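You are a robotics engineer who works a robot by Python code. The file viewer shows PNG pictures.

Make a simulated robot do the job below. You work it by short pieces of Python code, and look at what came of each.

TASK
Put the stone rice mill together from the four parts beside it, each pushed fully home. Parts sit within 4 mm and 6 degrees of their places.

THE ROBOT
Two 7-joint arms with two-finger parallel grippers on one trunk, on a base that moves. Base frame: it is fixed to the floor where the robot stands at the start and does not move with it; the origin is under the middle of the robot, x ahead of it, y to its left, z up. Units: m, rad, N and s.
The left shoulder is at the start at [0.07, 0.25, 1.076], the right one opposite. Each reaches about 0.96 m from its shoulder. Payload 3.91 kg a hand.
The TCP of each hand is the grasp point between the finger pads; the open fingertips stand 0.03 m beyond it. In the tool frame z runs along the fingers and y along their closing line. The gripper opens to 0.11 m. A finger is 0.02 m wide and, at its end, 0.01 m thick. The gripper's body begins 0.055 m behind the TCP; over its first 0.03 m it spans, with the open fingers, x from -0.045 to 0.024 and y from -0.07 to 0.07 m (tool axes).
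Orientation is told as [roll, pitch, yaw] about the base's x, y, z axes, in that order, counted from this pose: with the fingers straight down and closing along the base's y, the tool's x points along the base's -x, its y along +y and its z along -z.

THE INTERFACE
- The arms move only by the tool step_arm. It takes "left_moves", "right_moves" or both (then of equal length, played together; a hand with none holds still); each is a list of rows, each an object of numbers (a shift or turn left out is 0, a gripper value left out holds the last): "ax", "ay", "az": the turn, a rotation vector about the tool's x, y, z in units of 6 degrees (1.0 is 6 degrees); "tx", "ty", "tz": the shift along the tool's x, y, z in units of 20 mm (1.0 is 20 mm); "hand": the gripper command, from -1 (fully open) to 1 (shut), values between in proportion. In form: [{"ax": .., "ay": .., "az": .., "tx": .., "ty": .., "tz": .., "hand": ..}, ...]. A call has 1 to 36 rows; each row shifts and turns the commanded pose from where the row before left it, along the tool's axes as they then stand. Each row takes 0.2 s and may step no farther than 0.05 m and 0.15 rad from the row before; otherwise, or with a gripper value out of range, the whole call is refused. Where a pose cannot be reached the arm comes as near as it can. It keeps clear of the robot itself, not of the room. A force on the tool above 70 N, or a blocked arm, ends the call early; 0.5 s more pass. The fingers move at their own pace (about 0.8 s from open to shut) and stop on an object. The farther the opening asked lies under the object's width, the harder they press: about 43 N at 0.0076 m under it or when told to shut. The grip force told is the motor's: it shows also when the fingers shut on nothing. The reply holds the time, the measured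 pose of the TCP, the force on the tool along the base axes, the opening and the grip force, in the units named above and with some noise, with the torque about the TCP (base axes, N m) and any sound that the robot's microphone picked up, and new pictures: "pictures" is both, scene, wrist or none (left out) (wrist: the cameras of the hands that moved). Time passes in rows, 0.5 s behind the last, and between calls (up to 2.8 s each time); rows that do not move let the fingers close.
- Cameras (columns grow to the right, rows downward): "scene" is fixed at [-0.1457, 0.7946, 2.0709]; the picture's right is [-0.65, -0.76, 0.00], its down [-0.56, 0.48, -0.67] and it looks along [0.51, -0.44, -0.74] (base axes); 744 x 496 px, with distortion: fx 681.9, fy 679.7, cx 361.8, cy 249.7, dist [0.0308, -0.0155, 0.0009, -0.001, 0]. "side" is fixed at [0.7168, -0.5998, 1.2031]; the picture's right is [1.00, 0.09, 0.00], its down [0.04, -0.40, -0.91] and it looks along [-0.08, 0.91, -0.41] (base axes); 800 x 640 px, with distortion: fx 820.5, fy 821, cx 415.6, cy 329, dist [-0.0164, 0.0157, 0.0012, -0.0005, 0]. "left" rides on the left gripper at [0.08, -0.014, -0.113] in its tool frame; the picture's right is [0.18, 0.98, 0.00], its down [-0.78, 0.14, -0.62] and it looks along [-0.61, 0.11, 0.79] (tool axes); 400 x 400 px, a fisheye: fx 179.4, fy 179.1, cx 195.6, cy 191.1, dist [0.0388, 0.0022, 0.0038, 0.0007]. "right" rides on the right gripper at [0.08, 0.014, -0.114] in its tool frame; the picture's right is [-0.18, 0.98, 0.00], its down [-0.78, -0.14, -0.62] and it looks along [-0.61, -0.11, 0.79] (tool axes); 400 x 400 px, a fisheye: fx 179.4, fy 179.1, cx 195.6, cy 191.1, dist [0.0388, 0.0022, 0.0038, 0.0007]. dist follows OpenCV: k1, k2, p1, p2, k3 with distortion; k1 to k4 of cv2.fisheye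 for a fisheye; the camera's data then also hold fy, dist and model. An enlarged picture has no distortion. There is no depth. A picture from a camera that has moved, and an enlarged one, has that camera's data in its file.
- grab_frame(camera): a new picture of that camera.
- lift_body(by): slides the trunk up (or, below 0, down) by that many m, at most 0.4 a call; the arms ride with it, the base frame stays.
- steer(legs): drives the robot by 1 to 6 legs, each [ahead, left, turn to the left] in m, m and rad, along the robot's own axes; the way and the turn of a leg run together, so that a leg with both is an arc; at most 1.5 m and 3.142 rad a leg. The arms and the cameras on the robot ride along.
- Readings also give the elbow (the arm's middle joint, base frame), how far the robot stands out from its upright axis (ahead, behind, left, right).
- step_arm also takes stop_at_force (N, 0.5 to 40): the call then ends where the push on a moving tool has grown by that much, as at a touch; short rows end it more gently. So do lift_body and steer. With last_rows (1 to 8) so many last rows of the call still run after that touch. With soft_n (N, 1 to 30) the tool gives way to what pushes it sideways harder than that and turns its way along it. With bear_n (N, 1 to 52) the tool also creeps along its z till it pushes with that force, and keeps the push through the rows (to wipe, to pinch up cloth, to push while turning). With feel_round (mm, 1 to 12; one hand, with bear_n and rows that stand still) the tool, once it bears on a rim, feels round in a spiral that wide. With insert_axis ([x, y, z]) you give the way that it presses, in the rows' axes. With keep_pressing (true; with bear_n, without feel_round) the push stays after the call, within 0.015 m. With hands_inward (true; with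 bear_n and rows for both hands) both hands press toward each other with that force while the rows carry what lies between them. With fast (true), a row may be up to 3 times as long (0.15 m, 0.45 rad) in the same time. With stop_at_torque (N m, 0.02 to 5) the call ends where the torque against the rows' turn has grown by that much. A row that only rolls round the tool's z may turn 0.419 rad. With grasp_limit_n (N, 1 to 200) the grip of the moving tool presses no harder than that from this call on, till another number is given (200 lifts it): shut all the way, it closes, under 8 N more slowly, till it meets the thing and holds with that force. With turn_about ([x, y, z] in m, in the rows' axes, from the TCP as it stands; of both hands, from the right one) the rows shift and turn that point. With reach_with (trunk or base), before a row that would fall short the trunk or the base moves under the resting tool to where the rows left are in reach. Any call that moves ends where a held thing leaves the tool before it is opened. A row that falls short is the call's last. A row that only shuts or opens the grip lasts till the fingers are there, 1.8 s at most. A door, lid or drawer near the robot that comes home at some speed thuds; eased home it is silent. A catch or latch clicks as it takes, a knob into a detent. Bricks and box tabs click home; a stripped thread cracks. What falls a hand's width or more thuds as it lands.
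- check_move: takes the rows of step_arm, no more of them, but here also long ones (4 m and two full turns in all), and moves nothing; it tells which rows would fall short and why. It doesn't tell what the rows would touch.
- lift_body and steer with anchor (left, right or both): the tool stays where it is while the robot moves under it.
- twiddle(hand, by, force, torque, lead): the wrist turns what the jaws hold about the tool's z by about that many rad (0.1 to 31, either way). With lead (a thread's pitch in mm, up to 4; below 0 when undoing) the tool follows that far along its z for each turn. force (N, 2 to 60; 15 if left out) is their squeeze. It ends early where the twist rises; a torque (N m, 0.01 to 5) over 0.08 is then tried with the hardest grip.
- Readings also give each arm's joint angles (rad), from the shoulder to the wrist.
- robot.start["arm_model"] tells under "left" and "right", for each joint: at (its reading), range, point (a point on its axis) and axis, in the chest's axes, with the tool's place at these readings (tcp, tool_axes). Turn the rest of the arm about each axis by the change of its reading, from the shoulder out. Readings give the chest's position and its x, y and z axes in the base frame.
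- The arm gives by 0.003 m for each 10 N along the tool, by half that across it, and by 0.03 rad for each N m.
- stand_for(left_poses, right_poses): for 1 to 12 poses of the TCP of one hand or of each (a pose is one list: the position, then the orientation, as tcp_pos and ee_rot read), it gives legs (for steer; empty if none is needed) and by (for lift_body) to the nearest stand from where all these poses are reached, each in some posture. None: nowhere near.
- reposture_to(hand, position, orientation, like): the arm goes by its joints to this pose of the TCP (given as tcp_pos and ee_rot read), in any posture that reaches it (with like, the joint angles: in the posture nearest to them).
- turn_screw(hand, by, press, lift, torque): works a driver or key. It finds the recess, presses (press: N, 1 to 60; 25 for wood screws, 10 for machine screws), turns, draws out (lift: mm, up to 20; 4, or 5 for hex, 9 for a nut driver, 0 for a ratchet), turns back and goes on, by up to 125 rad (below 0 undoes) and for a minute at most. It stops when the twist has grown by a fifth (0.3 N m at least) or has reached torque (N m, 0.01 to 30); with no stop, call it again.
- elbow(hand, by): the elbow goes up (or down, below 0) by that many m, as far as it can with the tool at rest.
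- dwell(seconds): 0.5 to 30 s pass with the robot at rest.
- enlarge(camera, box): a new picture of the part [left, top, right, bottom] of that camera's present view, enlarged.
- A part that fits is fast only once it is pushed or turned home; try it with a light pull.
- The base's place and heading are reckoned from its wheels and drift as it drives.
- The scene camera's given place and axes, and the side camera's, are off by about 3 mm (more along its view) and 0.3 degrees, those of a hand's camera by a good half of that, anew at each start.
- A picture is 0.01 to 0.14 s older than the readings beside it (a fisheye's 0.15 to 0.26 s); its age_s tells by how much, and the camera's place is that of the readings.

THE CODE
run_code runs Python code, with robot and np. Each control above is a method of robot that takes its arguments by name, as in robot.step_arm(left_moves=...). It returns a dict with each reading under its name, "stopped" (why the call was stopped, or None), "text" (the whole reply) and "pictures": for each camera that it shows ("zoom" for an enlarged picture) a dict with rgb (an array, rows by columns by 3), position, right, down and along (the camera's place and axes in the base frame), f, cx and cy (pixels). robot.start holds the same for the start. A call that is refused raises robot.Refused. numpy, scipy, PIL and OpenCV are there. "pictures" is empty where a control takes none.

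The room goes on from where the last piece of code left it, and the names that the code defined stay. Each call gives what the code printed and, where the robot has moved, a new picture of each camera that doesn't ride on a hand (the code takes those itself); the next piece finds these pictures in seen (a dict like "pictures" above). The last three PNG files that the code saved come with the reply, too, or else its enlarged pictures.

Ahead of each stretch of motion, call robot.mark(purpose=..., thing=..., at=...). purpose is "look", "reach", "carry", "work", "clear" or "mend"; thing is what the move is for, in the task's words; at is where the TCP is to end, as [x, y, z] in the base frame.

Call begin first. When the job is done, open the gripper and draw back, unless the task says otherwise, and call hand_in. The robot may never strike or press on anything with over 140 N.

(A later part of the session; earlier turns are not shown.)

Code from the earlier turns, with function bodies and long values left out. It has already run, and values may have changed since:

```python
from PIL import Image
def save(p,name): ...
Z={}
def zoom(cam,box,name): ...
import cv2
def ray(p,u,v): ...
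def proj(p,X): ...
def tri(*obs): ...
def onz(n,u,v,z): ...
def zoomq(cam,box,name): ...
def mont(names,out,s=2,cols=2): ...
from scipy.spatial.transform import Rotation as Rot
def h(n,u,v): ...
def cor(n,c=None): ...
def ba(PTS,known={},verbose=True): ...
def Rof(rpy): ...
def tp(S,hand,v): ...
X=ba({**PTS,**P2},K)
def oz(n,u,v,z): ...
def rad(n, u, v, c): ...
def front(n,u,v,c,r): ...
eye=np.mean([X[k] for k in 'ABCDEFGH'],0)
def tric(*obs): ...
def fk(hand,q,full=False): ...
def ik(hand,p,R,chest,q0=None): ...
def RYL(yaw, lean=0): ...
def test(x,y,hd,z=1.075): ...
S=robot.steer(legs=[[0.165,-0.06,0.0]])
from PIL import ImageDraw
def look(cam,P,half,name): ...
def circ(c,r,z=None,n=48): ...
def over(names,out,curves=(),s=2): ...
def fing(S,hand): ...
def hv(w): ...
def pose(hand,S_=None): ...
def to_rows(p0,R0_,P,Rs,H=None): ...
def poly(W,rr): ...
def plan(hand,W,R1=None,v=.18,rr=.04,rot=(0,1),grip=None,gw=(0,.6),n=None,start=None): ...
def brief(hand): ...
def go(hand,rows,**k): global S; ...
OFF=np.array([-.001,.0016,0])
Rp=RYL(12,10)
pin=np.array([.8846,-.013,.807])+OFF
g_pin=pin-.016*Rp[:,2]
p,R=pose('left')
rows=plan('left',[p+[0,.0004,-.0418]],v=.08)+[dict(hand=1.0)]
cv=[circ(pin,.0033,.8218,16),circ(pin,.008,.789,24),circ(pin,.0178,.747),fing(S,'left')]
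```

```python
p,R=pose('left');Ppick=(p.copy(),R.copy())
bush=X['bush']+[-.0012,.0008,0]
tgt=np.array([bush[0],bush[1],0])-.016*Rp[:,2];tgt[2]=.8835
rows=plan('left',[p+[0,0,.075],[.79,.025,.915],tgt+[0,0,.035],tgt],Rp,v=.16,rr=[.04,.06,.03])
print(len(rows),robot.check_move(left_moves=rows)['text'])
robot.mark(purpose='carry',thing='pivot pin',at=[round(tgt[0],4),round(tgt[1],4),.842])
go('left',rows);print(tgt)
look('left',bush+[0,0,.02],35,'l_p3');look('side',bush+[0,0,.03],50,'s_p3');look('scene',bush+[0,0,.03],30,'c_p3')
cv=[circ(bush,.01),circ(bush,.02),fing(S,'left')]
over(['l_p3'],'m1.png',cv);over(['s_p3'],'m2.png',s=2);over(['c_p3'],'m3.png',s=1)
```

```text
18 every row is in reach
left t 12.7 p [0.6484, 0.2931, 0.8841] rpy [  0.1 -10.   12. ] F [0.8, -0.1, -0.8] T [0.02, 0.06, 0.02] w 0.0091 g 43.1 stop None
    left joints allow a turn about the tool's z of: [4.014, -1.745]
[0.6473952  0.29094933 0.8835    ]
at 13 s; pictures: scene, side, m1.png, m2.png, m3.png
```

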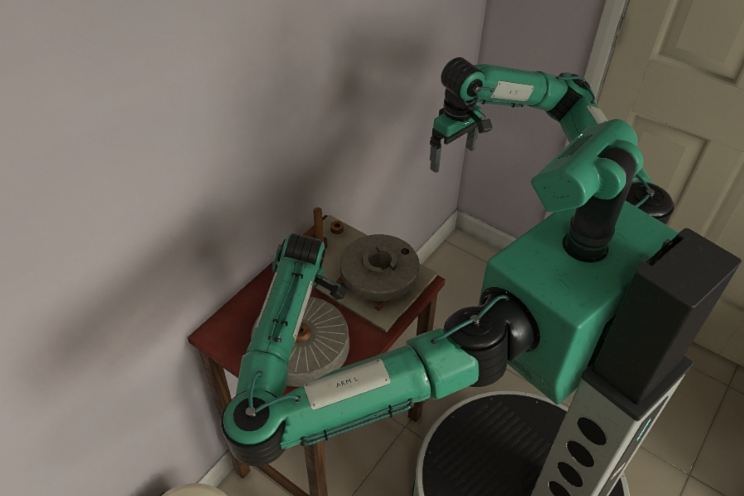

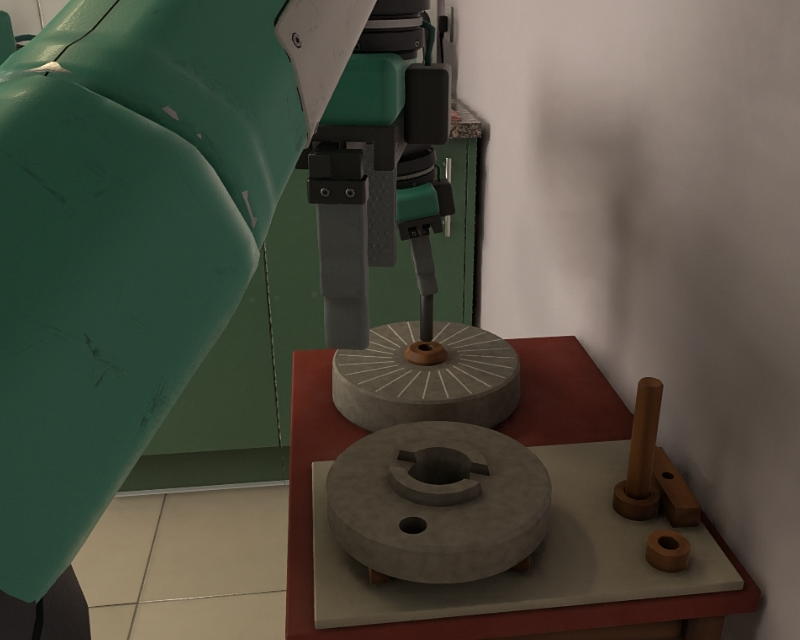

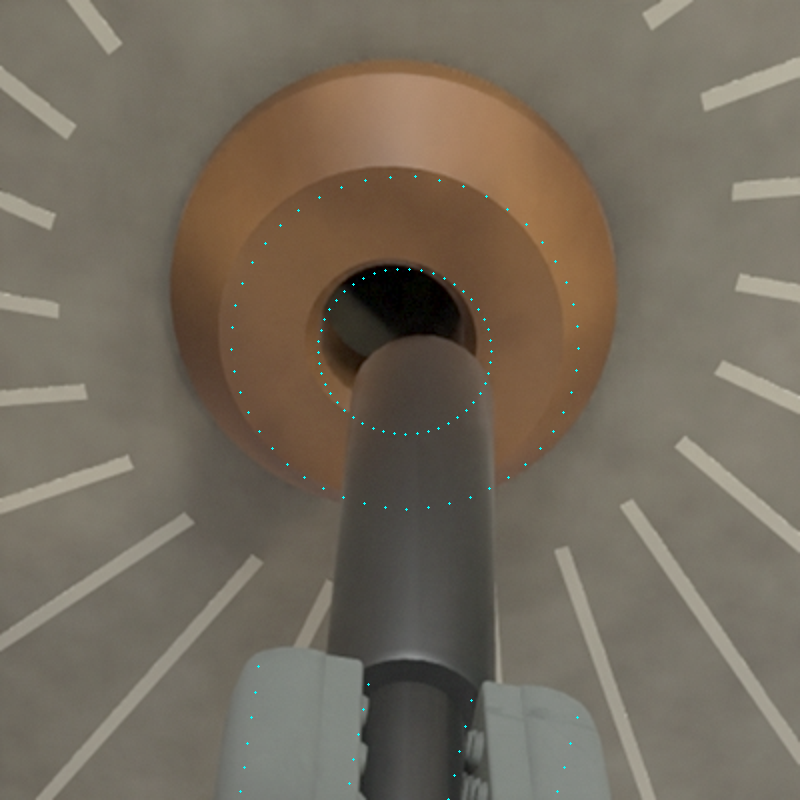

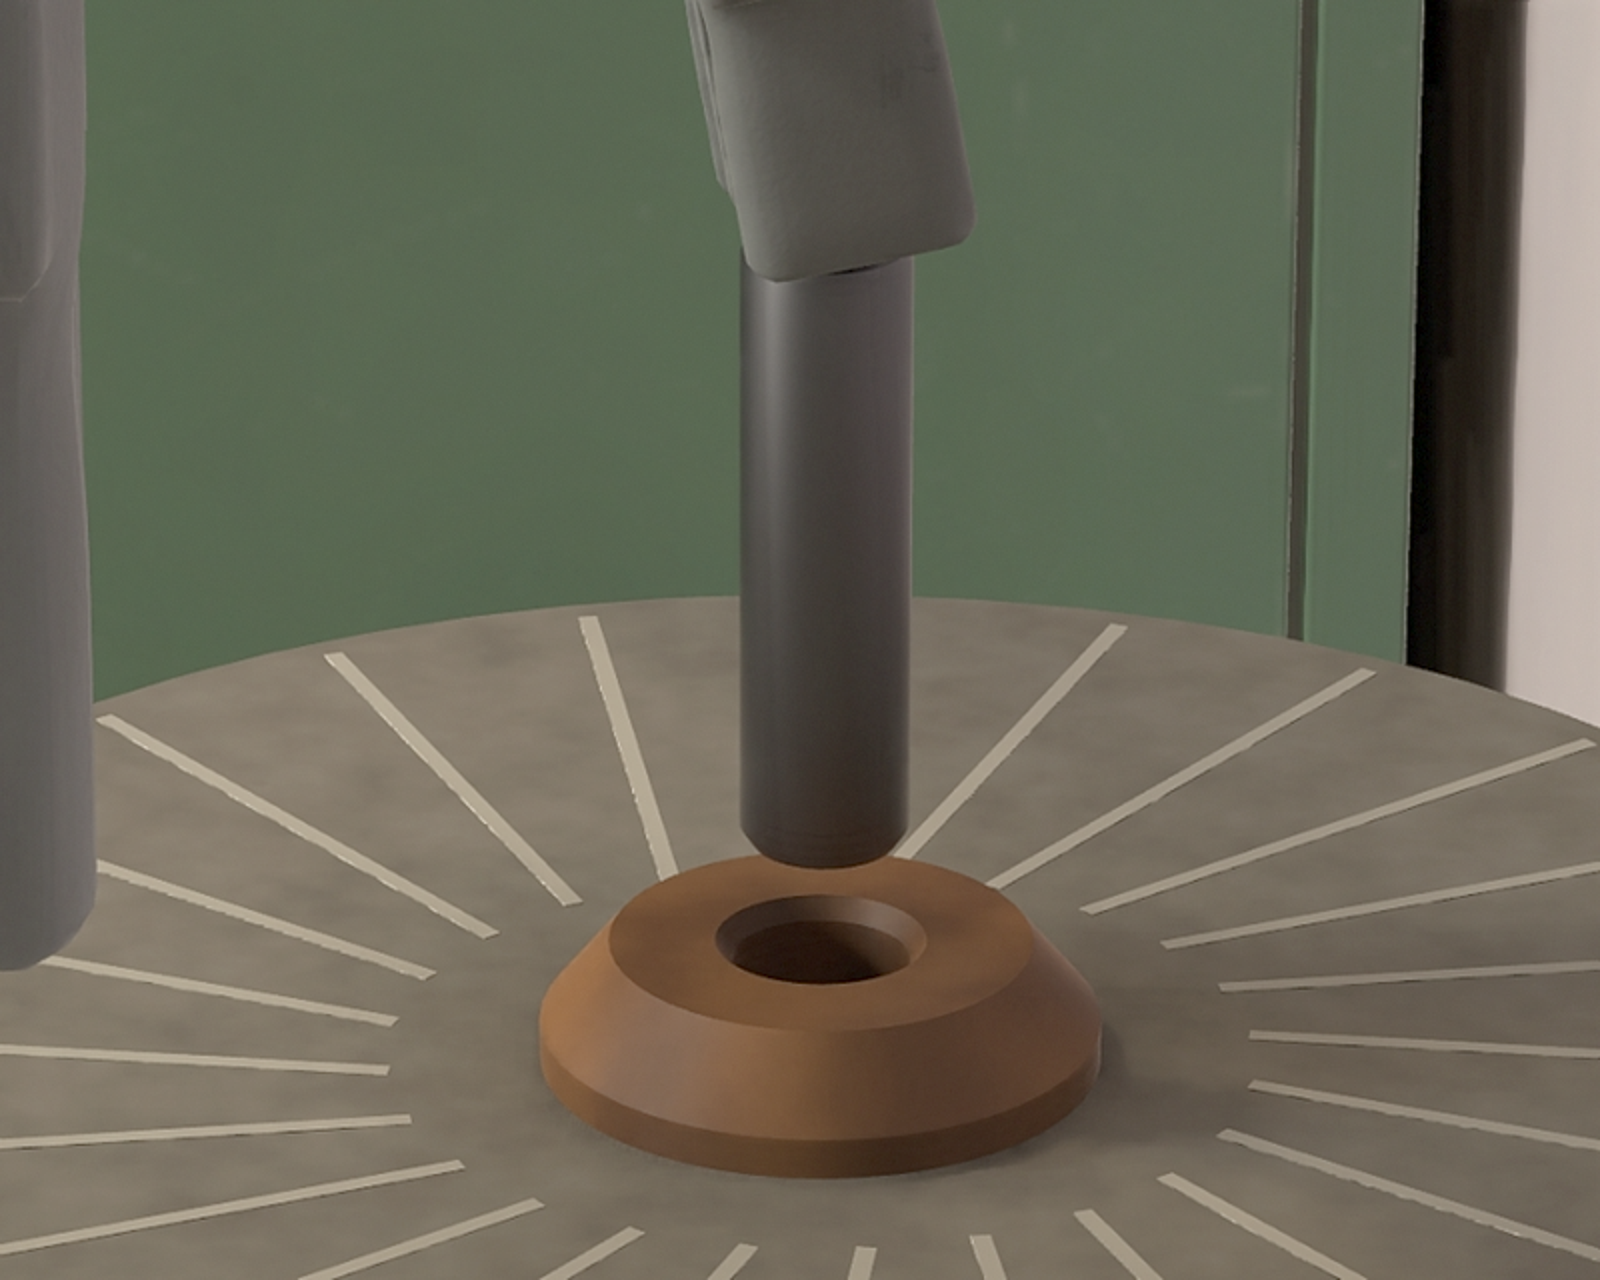

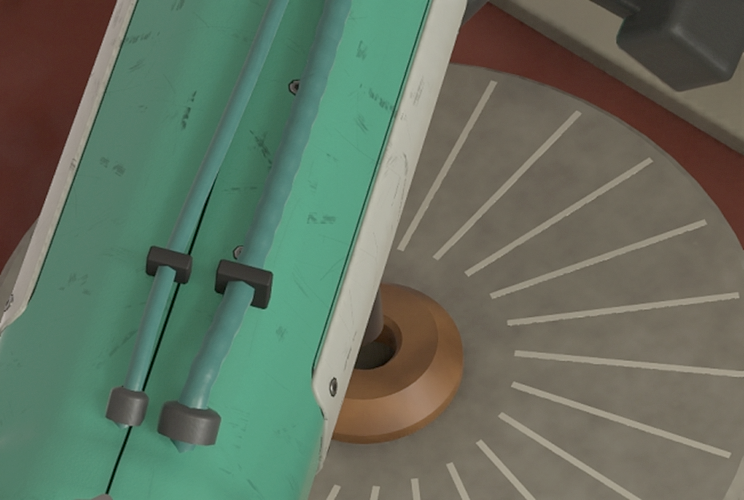

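```python
hl=oz(*h('l_p3',391,341),.7817);hs=oz(*h('s_p3',821,939),.7817)
for z in (.792,.793,.794,.795):
    print(z,((oz(*h('l_p3',423,405),z)-hl)*1000).round(1),((oz(*h('s_p3',824,820),z)-hs)*1000).round(1))
print(hl,hs)
for z in (.849,.850,.851):print((oz(*h('l_p3',411,735),z)-hl)*1000)
```

```text
0.792 [ 0.6  4.4 10.3] [-0.1  4.4 10.3]
0.793 [ 0.1  4.2 11.3] [ 0.1  2.2 11.3]
0.794 [-0.4  4.  12.3] [ 0.2  0.1 12.3]
0.795 [-0.9  3.9 13.3] [ 0.4 -2.1 13.3]
[0.64924315 0.28947008 0.7817    ] [0.65151975 0.29058041 0.7817    ]
[ 2.02302843  4.85258648 67.3       ]
[ 1.28760844  4.57206404 68.3       ]
[ 0.55218844  4.2915416  69.3       ]
at 13 s; pictures: none, as the robot has not moved
```

```python
def rel(hand,D,grip=None):
    p,R=pose(hand);P=p+np.cumsum(np.array(D,float),0)
    return to_rows(p,R,P,[R]*len(P),None if grip is None else [hv(grip)]*len(P))
rows=rel('left',[[-.0001,-.0022,-.002],[-.0001,-.0018,-.003]]+[[0,0,-.004]]*12)
go('left',rows,stop_at_force=10)
look('left',bush+[0,0,.015],40,'l_p4');look('side',bush+[0,0,.03],50,'s_p4')
over(['l_p4'],'m1.png');over(['s_p4'],'m2.png',s=1)
```

```text
left t 16.2 p [0.6489, 0.2903, 0.8373] rpy [  0.3 -10.1  11.9] F [3.4, 3.4, 1.3] T [0.1, -0.08, 0.0] w 0.0091 g 42.9 stop stopped in row 14 (left hand): the force on the tool changed by as much as was asked; the commanded pose now lies on the row's line, as far along as the tool got
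    left joints allow a turn about the tool's z of: [4.189, -1.745]
    stopped in row 14 (left hand): the force on the tool changed by as much as was asked; the commanded pose now lies on the row's line, as far along as the tool got
at 16 s; pictures: scene, side, m1.png, m2.png
```

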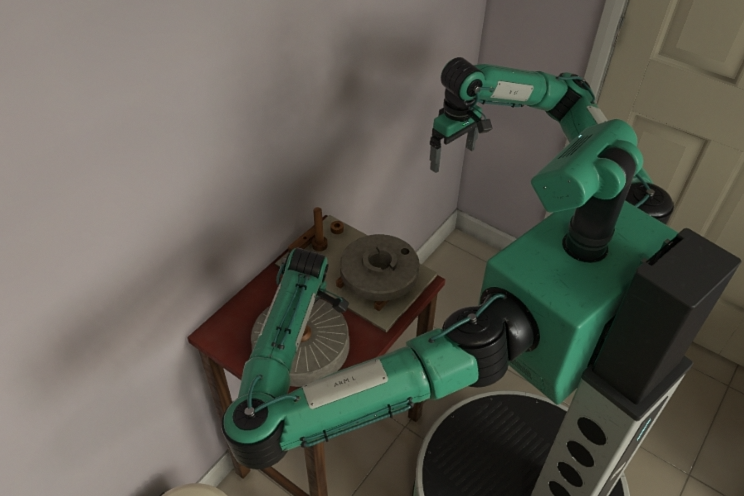

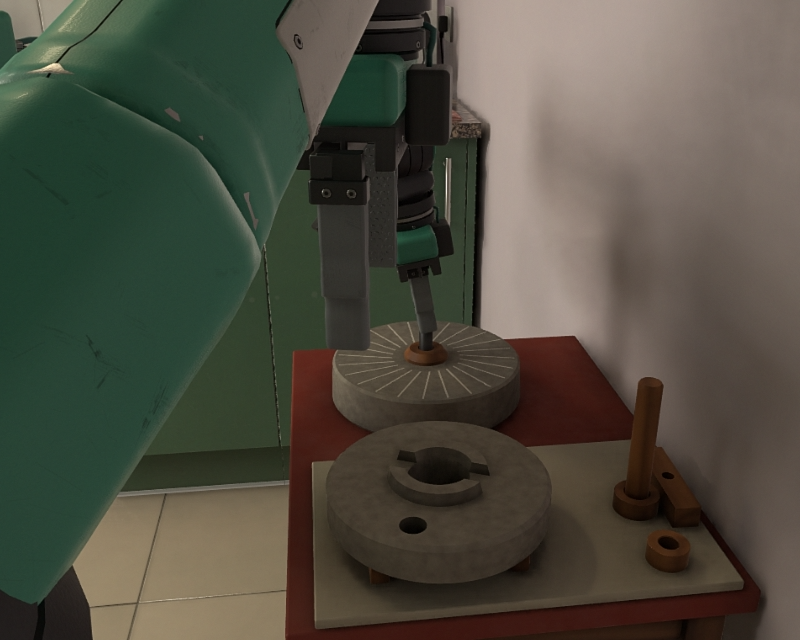

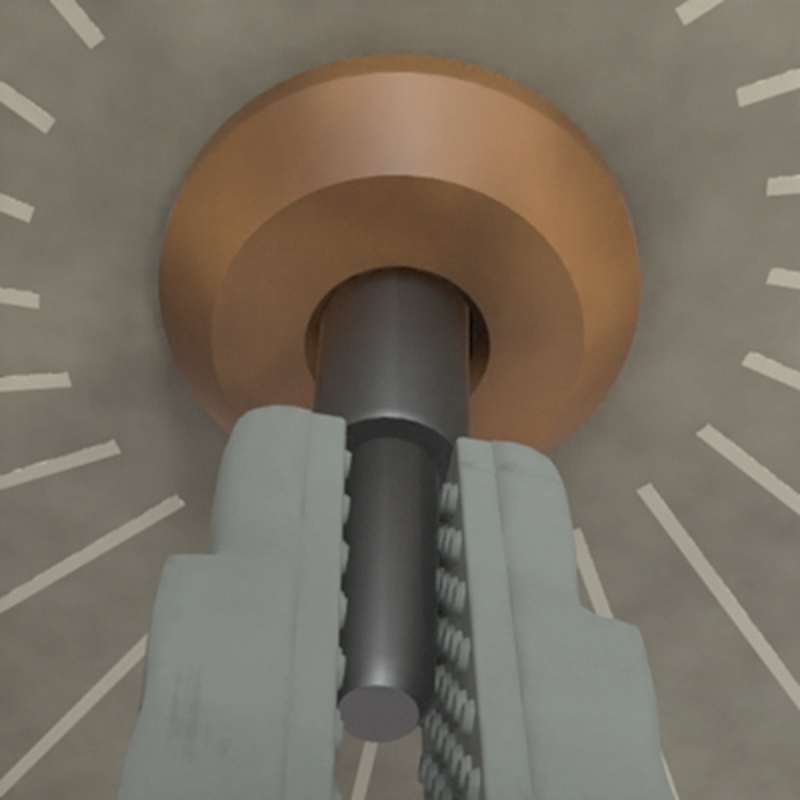

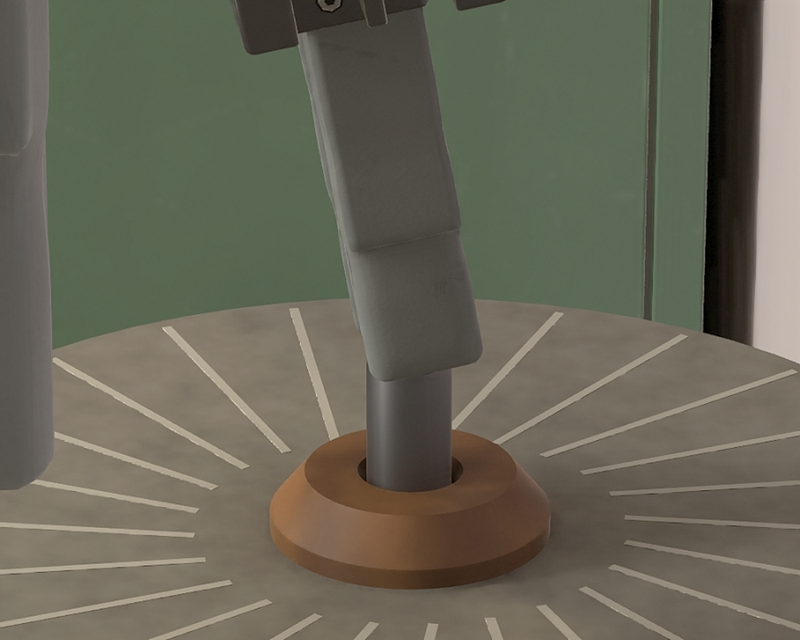

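```python
p,R=pose('left');ax=(R.T@[0,0,-1]).round(4).tolist()
robot.mark(purpose='work',thing='pivot pin',at=[.649,.2905,.835])
go('left',rel('left',[[.0006,.0007,0]]+[[0,0,0]]*6),bear_n=30,insert_axis=ax)
look('left',bush+[0,0,.015],40,'l_p5');look('side',bush+[0,0,.03],50,'s_p5')
over(['l_p5'],'m1.png');over(['s_p5'],'m2.png',s=1)
```

```text
left t 17.8 p [0.6487, 0.2887, 0.8361] rpy [  0.3 -10.8  11.9] F [1.6, 3.9, 27.4] T [0.24, -0.04, 0.02] w 0.0091 g 43.4 stop None
    left joints allow a turn about the tool's z of: [4.189, -1.745]
at 18 s; pictures: scene, side, m1.png, m2.png
```

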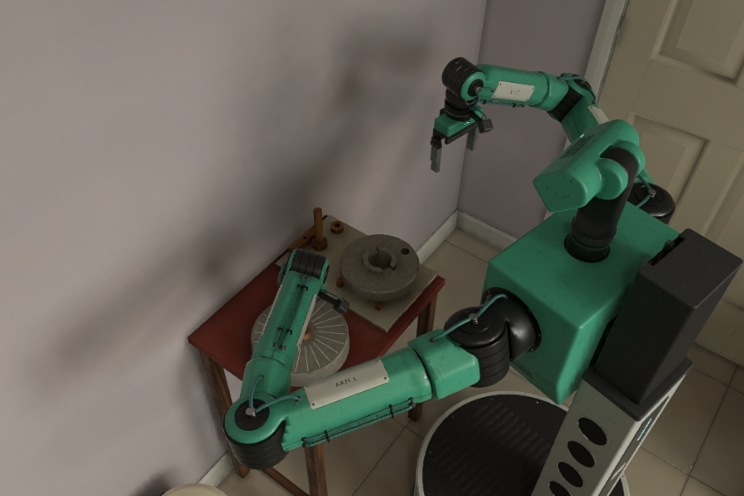

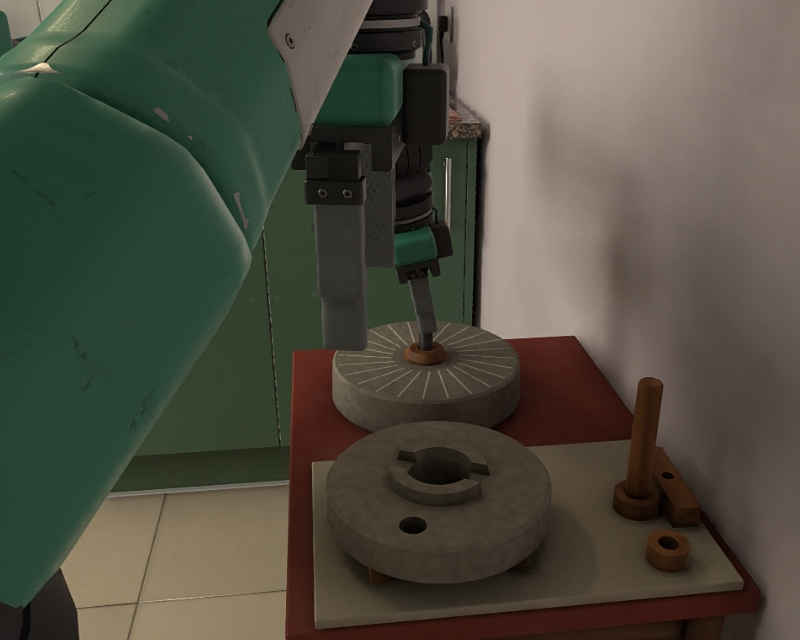

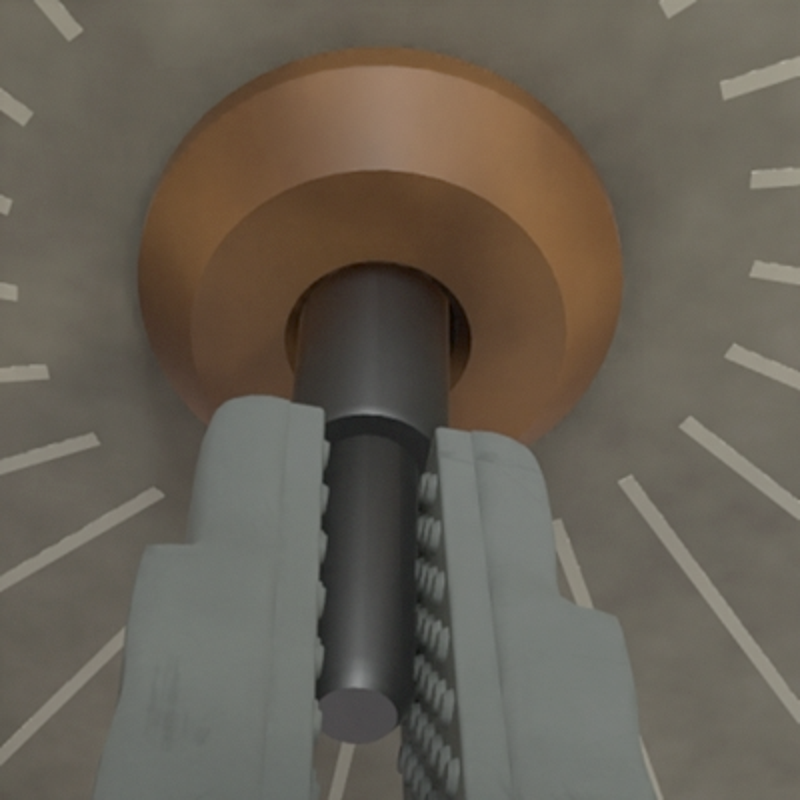

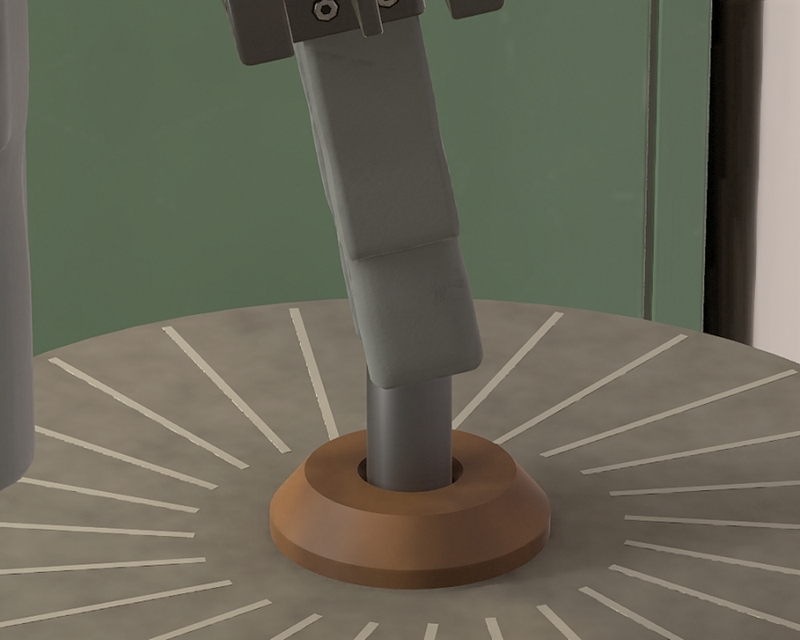

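```python
S=robot.dwell(seconds=0.5);brief('left')
fz=S['left_contact_force'][2]
up=max(0,fz)*.0003+.002
go('left',rel('left',[[0,0,up/3]]*3+[[0,0,0]]*2))
look('left',bush+[0,0,.015],40,'l_p6');look('side',bush+[0,0,.03],50,'s_p6')
over(['l_p6'],'m1.png');over(['s_p6'],'m2.png',s=1)
```

```text
left t 18.3 p [0.6487, 0.2887, 0.8361] rpy [  0.3 -10.8  11.9] F [1.0, 4.3, 27.9] T [0.24, -0.07, -0.03] w 0.0091 g 43.1 stop None
left t 19.4 p [0.6489, 0.289, 0.8362] rpy [  0.2 -10.3  11.9] F [1.5, 2.5, 4.2] T [0.18, -0.11, -0.01] w 0.0091 g 42.8 stop None
    left joints allow a turn about the tool's z of: [4.189, -1.745]
at 19 s; pictures: scene, side, m1.png, m2.png
```

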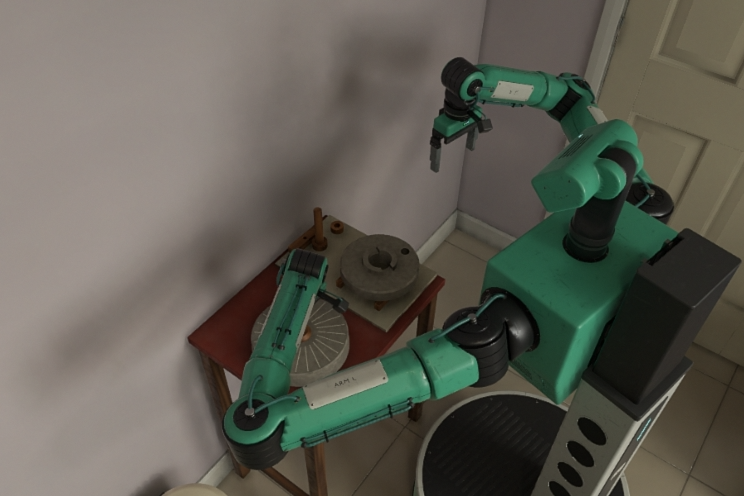

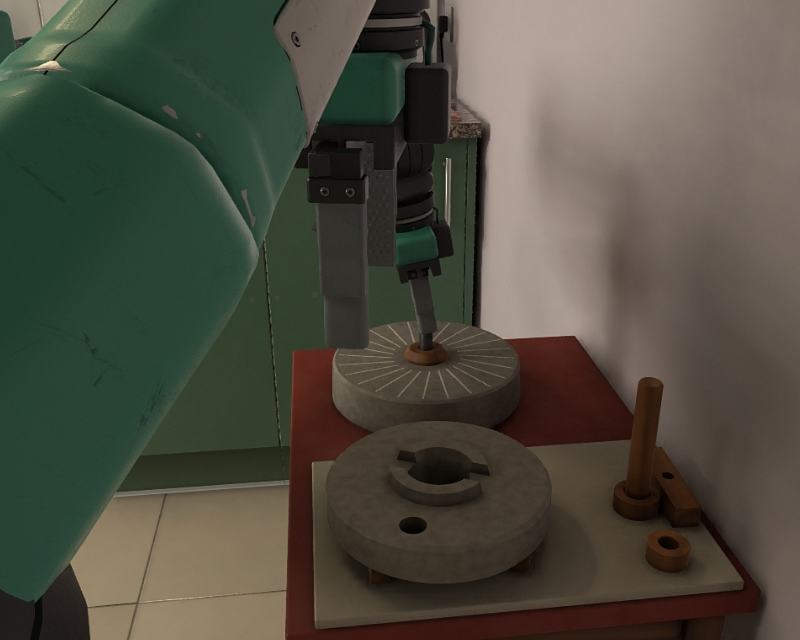

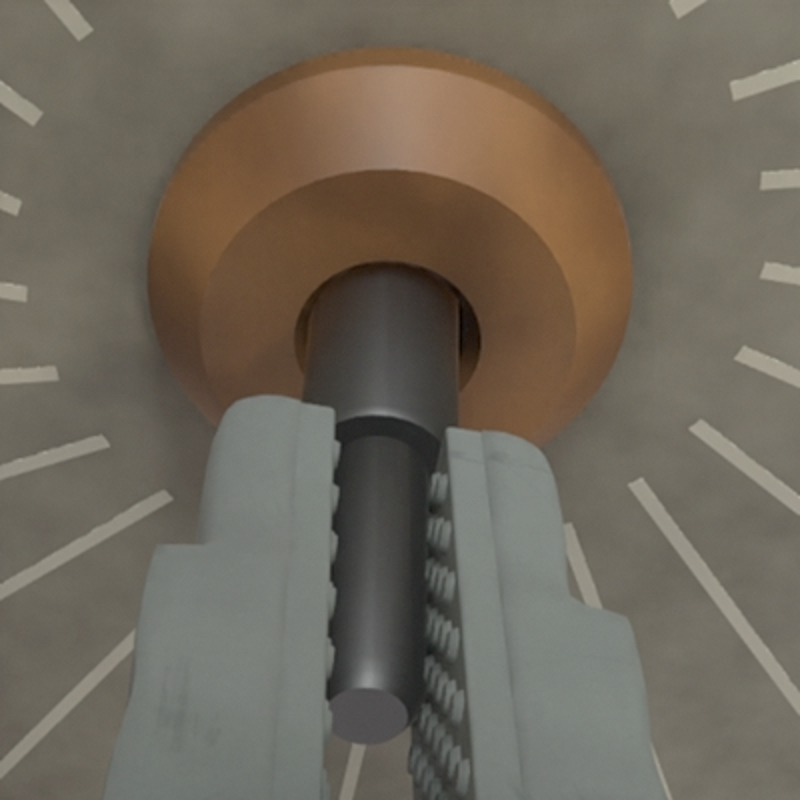

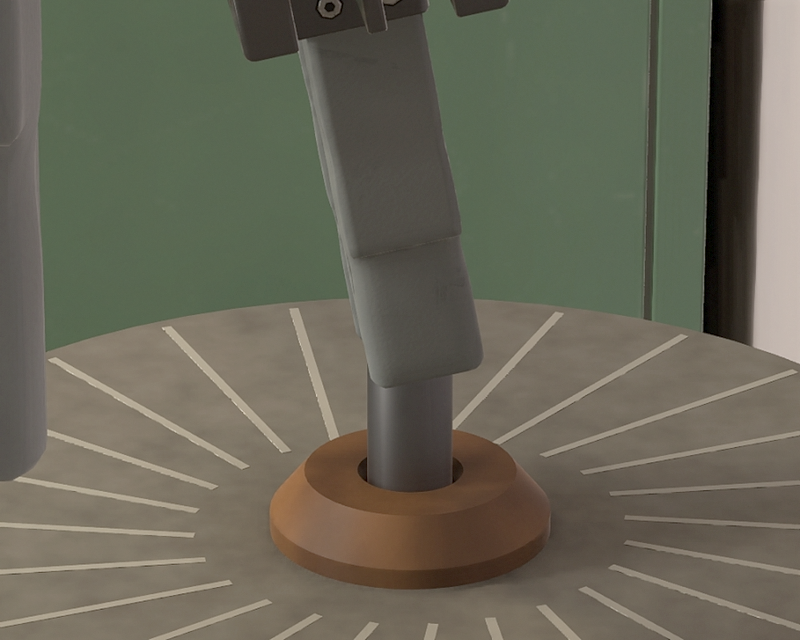

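```python
go('left',rel('left',[[0,0,.00225]]*2+[[0,0,0]]*2))
look('left',bush+[0,0,.015],40,'l_p7');look('side',bush+[0,0,.03],50,'s_p7')
over(['l_p7'],'m1.png');over(['s_p7'],'m2.png',s=1)
```

```text
left t 20.3 p [0.6473, 0.2891, 0.8376] rpy [  0.1 -10.1  11.9] F [3.8, 1.3, -3.1] T [0.08, -0.14, 0.0] w 0.0091 g 43.1 stop None
    left joints allow a turn about the tool's z of: [4.189, -1.745]
at 20 s; pictures: scene, side, m1.png, m2.png
```

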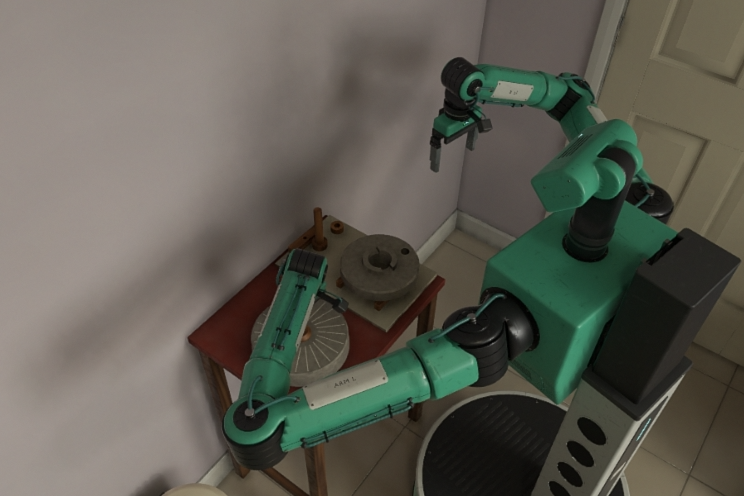

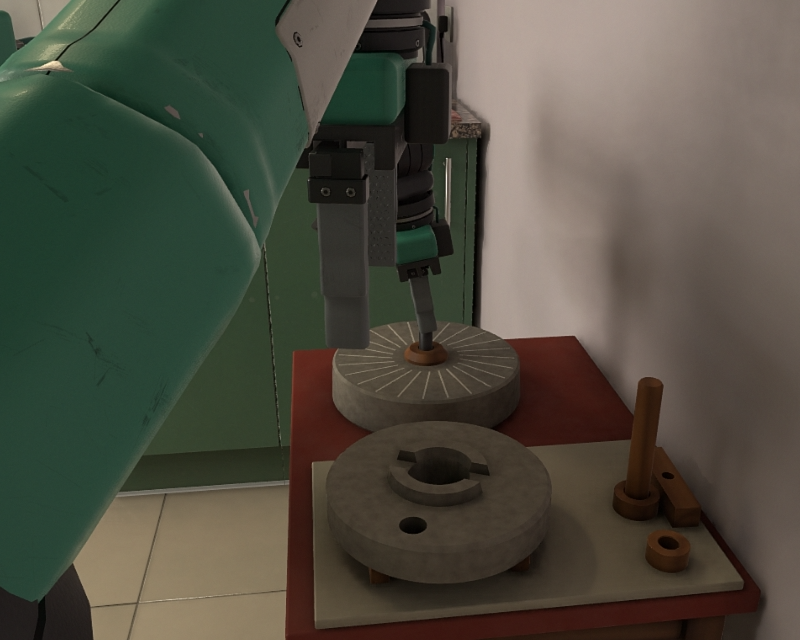

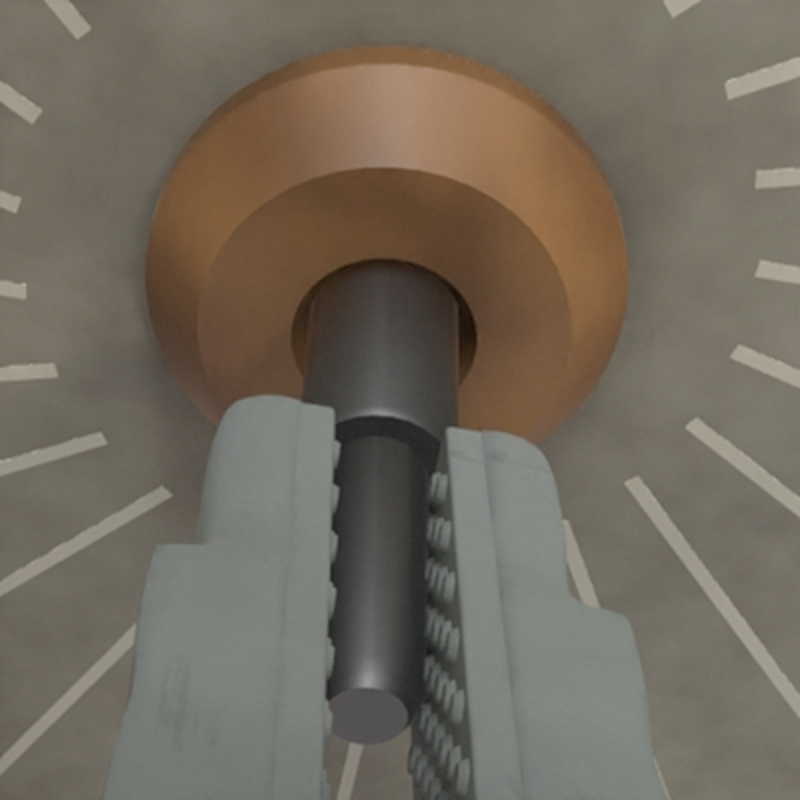

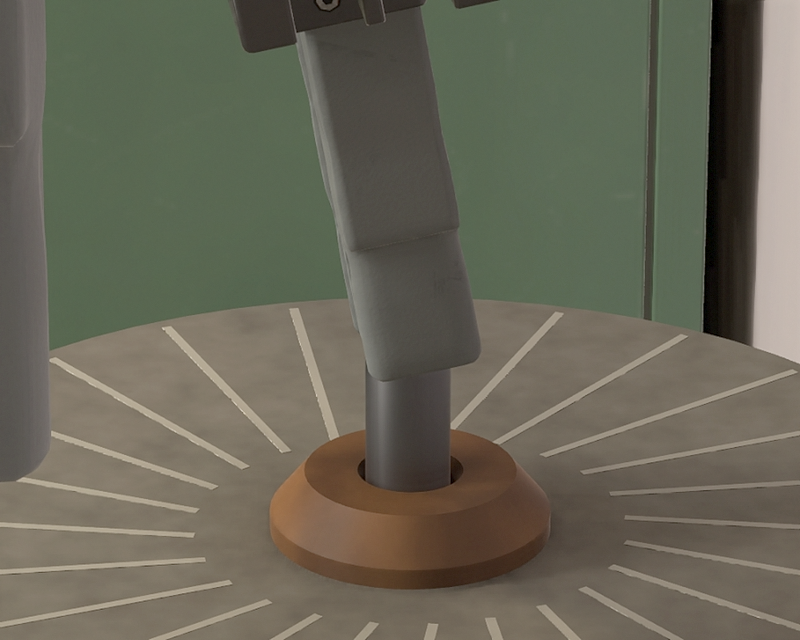

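```python
b0=oz('c_run',155,353,.7305);print('batten',b0,rad('c_run',153,323,b0))
b1=oz('c_run',365,478,.7305);print('batten',b1,rad('c_run',367,451,b1))
print('bed top',oz(*h('s_bush',884,916),.7695),oz(*h('s_bush',219,668),.7695),oz(*h('s_bush',1416,620),.7695),front(*h('s_bush',820,820),X['bush'],.0265))
a=Z['l_bush2']['rgb'].astype(float);a=cv2.GaussianBlur(a,(0,0),1.0)[160:300,150:290]
im=Image.fromarray(np.clip(a*9,0,255).astype(np.uint8)).resize((840,840),Image.BICUBIC);d=ImageDraw.Draw(im)
c=oz(*h('l_bush2',432,460),.7817)
for z,col in [(.7817-.038,(0,255,255)),(.7817-.05,(255,0,0))]:
    for u,v in (proj(cor('l_bush2'),circ(c,.0084,z,24))-[150,160]+.5)*6: d.ellipse([u-2,v-2,u+2,v+2],fill=col)
im.save('m1.png')
a=Z['l_bush']['rgb'].astype(float);a=cv2.GaussianBlur(a,(0,0),1.0)[150:290,140:280]
Image.fromarray(np.clip(a*7,0,255).astype(np.uint8)).resize((840,840),Image.BICUBIC).save('m2.png')
```

```text
batten [0.71717141 0.11313144 0.7305    ] (-0.4, np.float64(0.752))
batten [0.60078477 0.08850039 0.7305    ] (0.5, np.float64(0.75))
bed top [0.65878592 0.25089655 0.7695    ] [0.61111162 0.28417866 0.7695    ] [0.69180317 0.29843057 0.7695    ] [0.6536 0.2643 0.7696]
at 20 s; pictures: m1.png, m2.png
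```

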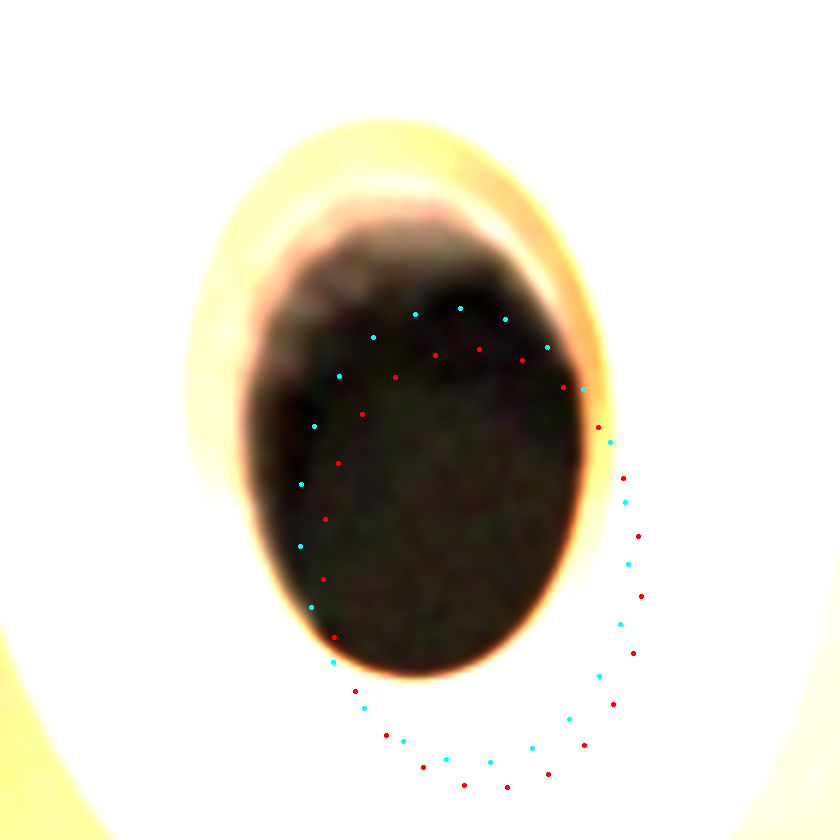

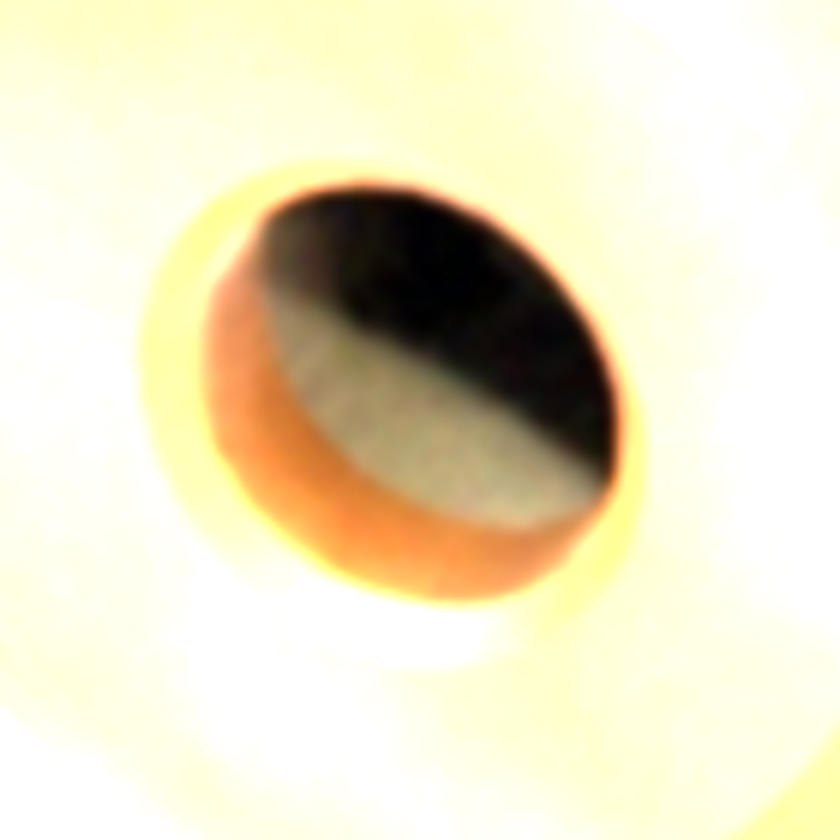

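```python
look('side',bush+[0,0,.022],20,'s_p8');look('right',bush+[0,0,.022],12,'r_p8');look('scene',bush+[0,0,.022],14,'c_p8')
over(['s_p8'],'m1.png',s=1);over(['r_p8'],'m2.png');over(['c_p8'],'m3.png',s=1)
```

```text
at 20 s; pictures: m1.png, m2.png, m3.png
```

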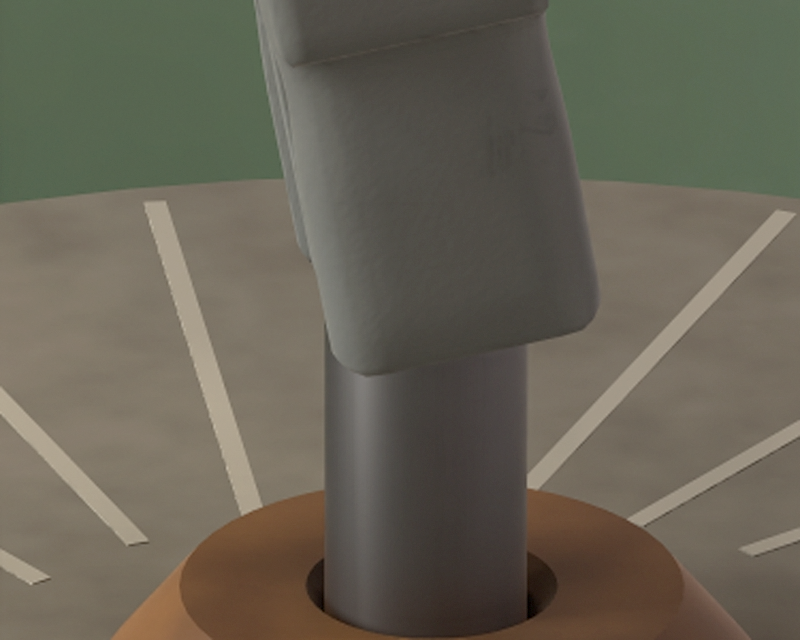

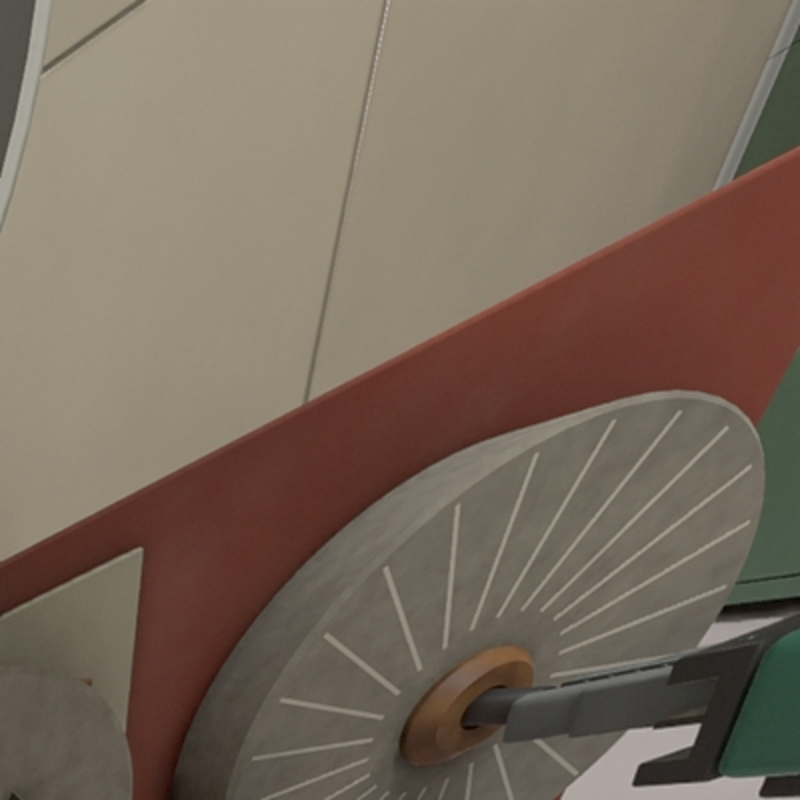

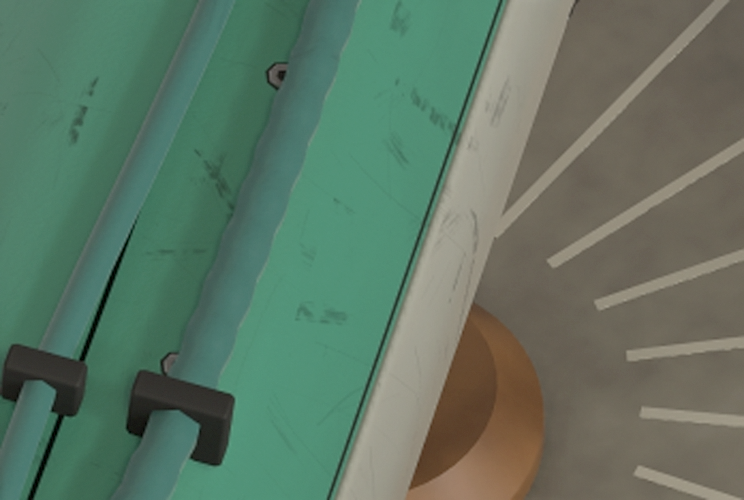

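```python
p,R=pose('left');ax=(R.T@[0,0,-1]).round(4).tolist()
go('left',rel('left',[[.0004,.0007,-.002]]+[[0,0,0]]*7),bear_n=50,insert_axis=ax)
look('left',bush+[0,0,.015],40,'l_p9');look('side',bush+[0,0,.03],50,'s_p9')
over(['l_p9'],'m1.png');over(['s_p9'],'m2.png',s=1)
```

```text
left t 22.1 p [0.649, 0.289, 0.8349] rpy [  0.1 -10.9  12. ] F [-1.1, 4.5, 48.4] T [0.32, 0.11, 0.02] w 0.0091 g 42.8 stop None
    left joints allow a turn about the tool's z of: [4.189, -1.92]
at 22 s; pictures: scene, side, m1.png, m2.png
```

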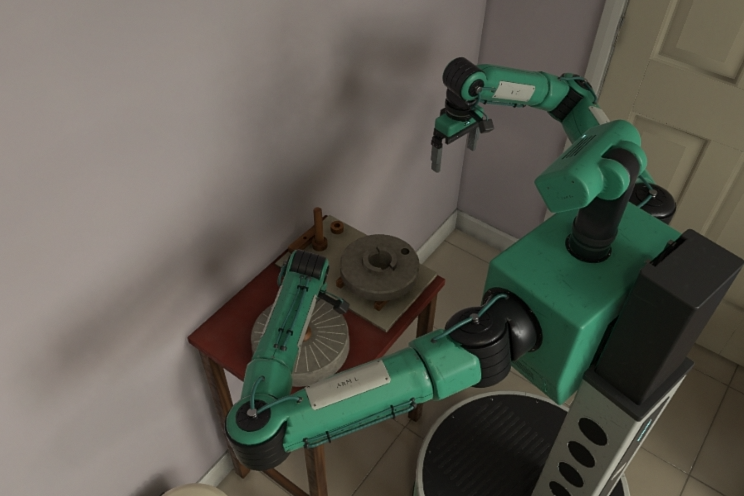

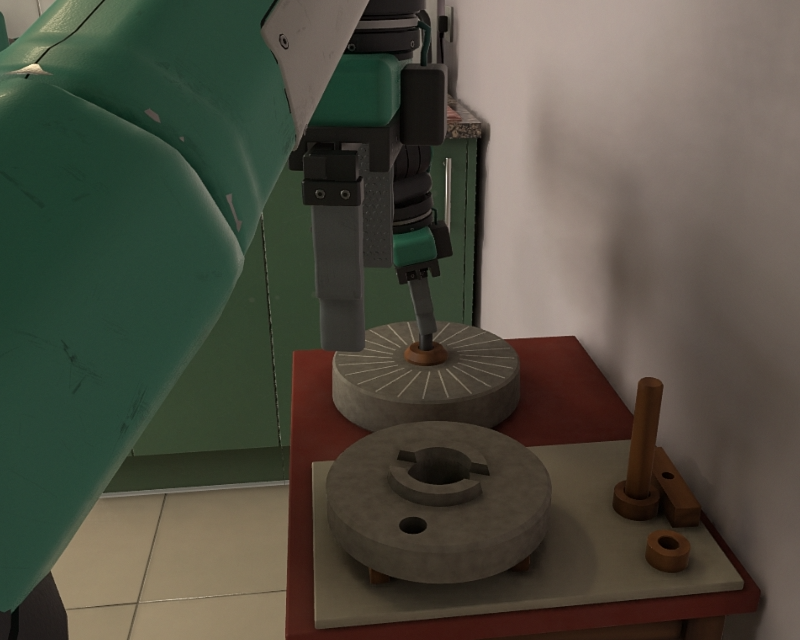

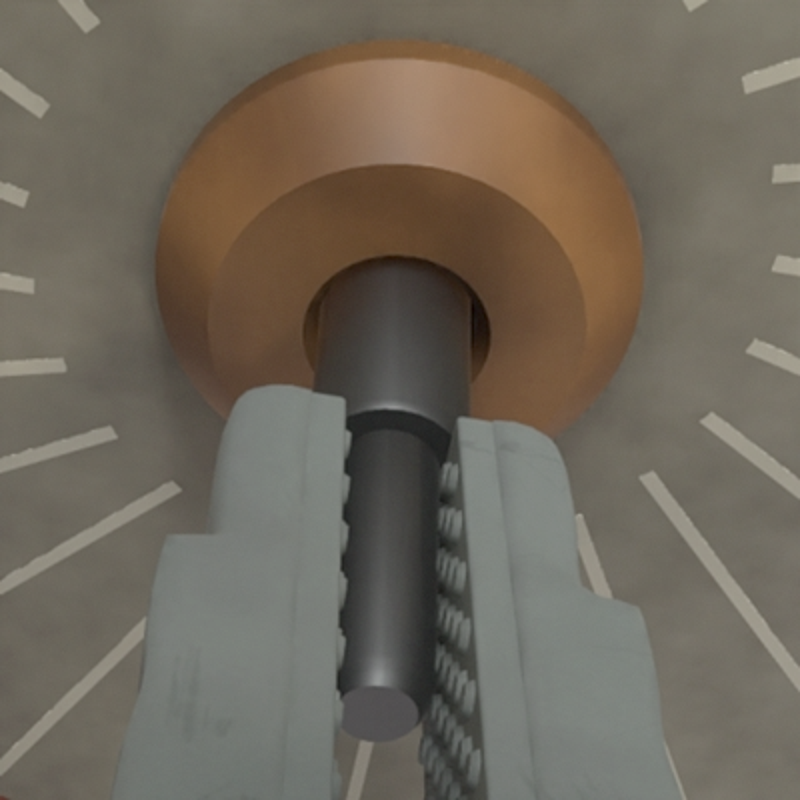

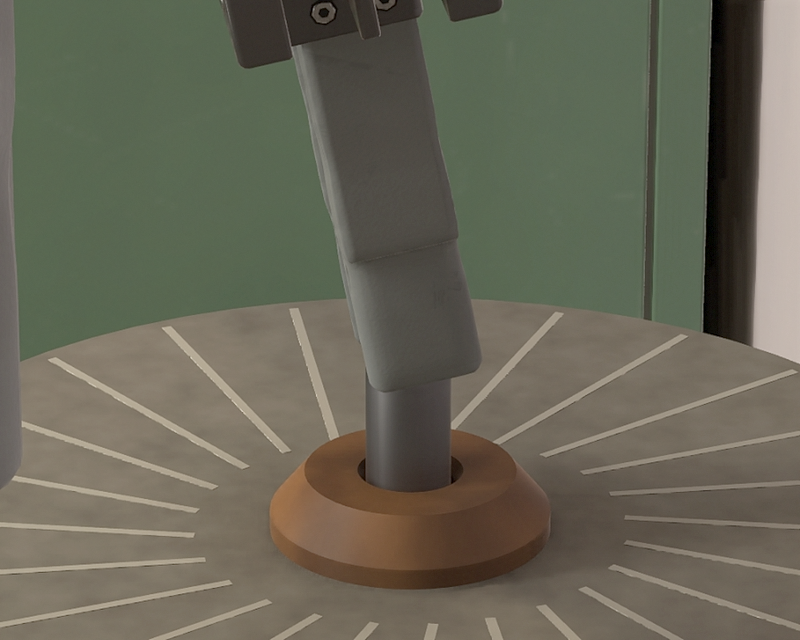

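```python
go('left',rel('left',[[0,0,.007],[0,0,.007],[0,0,.006],[0,0,.004]]+[[0,0,0]]*2))
look('left',bush+[0,0,.015],40,'l_p10');look('side',bush+[0,0,.03],50,'s_p10')
over(['l_p10'],'m1.png');over(['s_p10'],'m2.png',s=1)
```

```text
left t 23.4 p [0.6499, 0.2907, 0.8379] rpy [ 0.  -9.8 12. ] F [0.9, 0.3, -0.9] T [0.02, -0.04, 0.02] w 0.0092 g 43.1 stop None
    left joints allow a turn about the tool's z of: [4.189, -1.92]
at 23 s; pictures: scene, side, m1.png, m2.png
```

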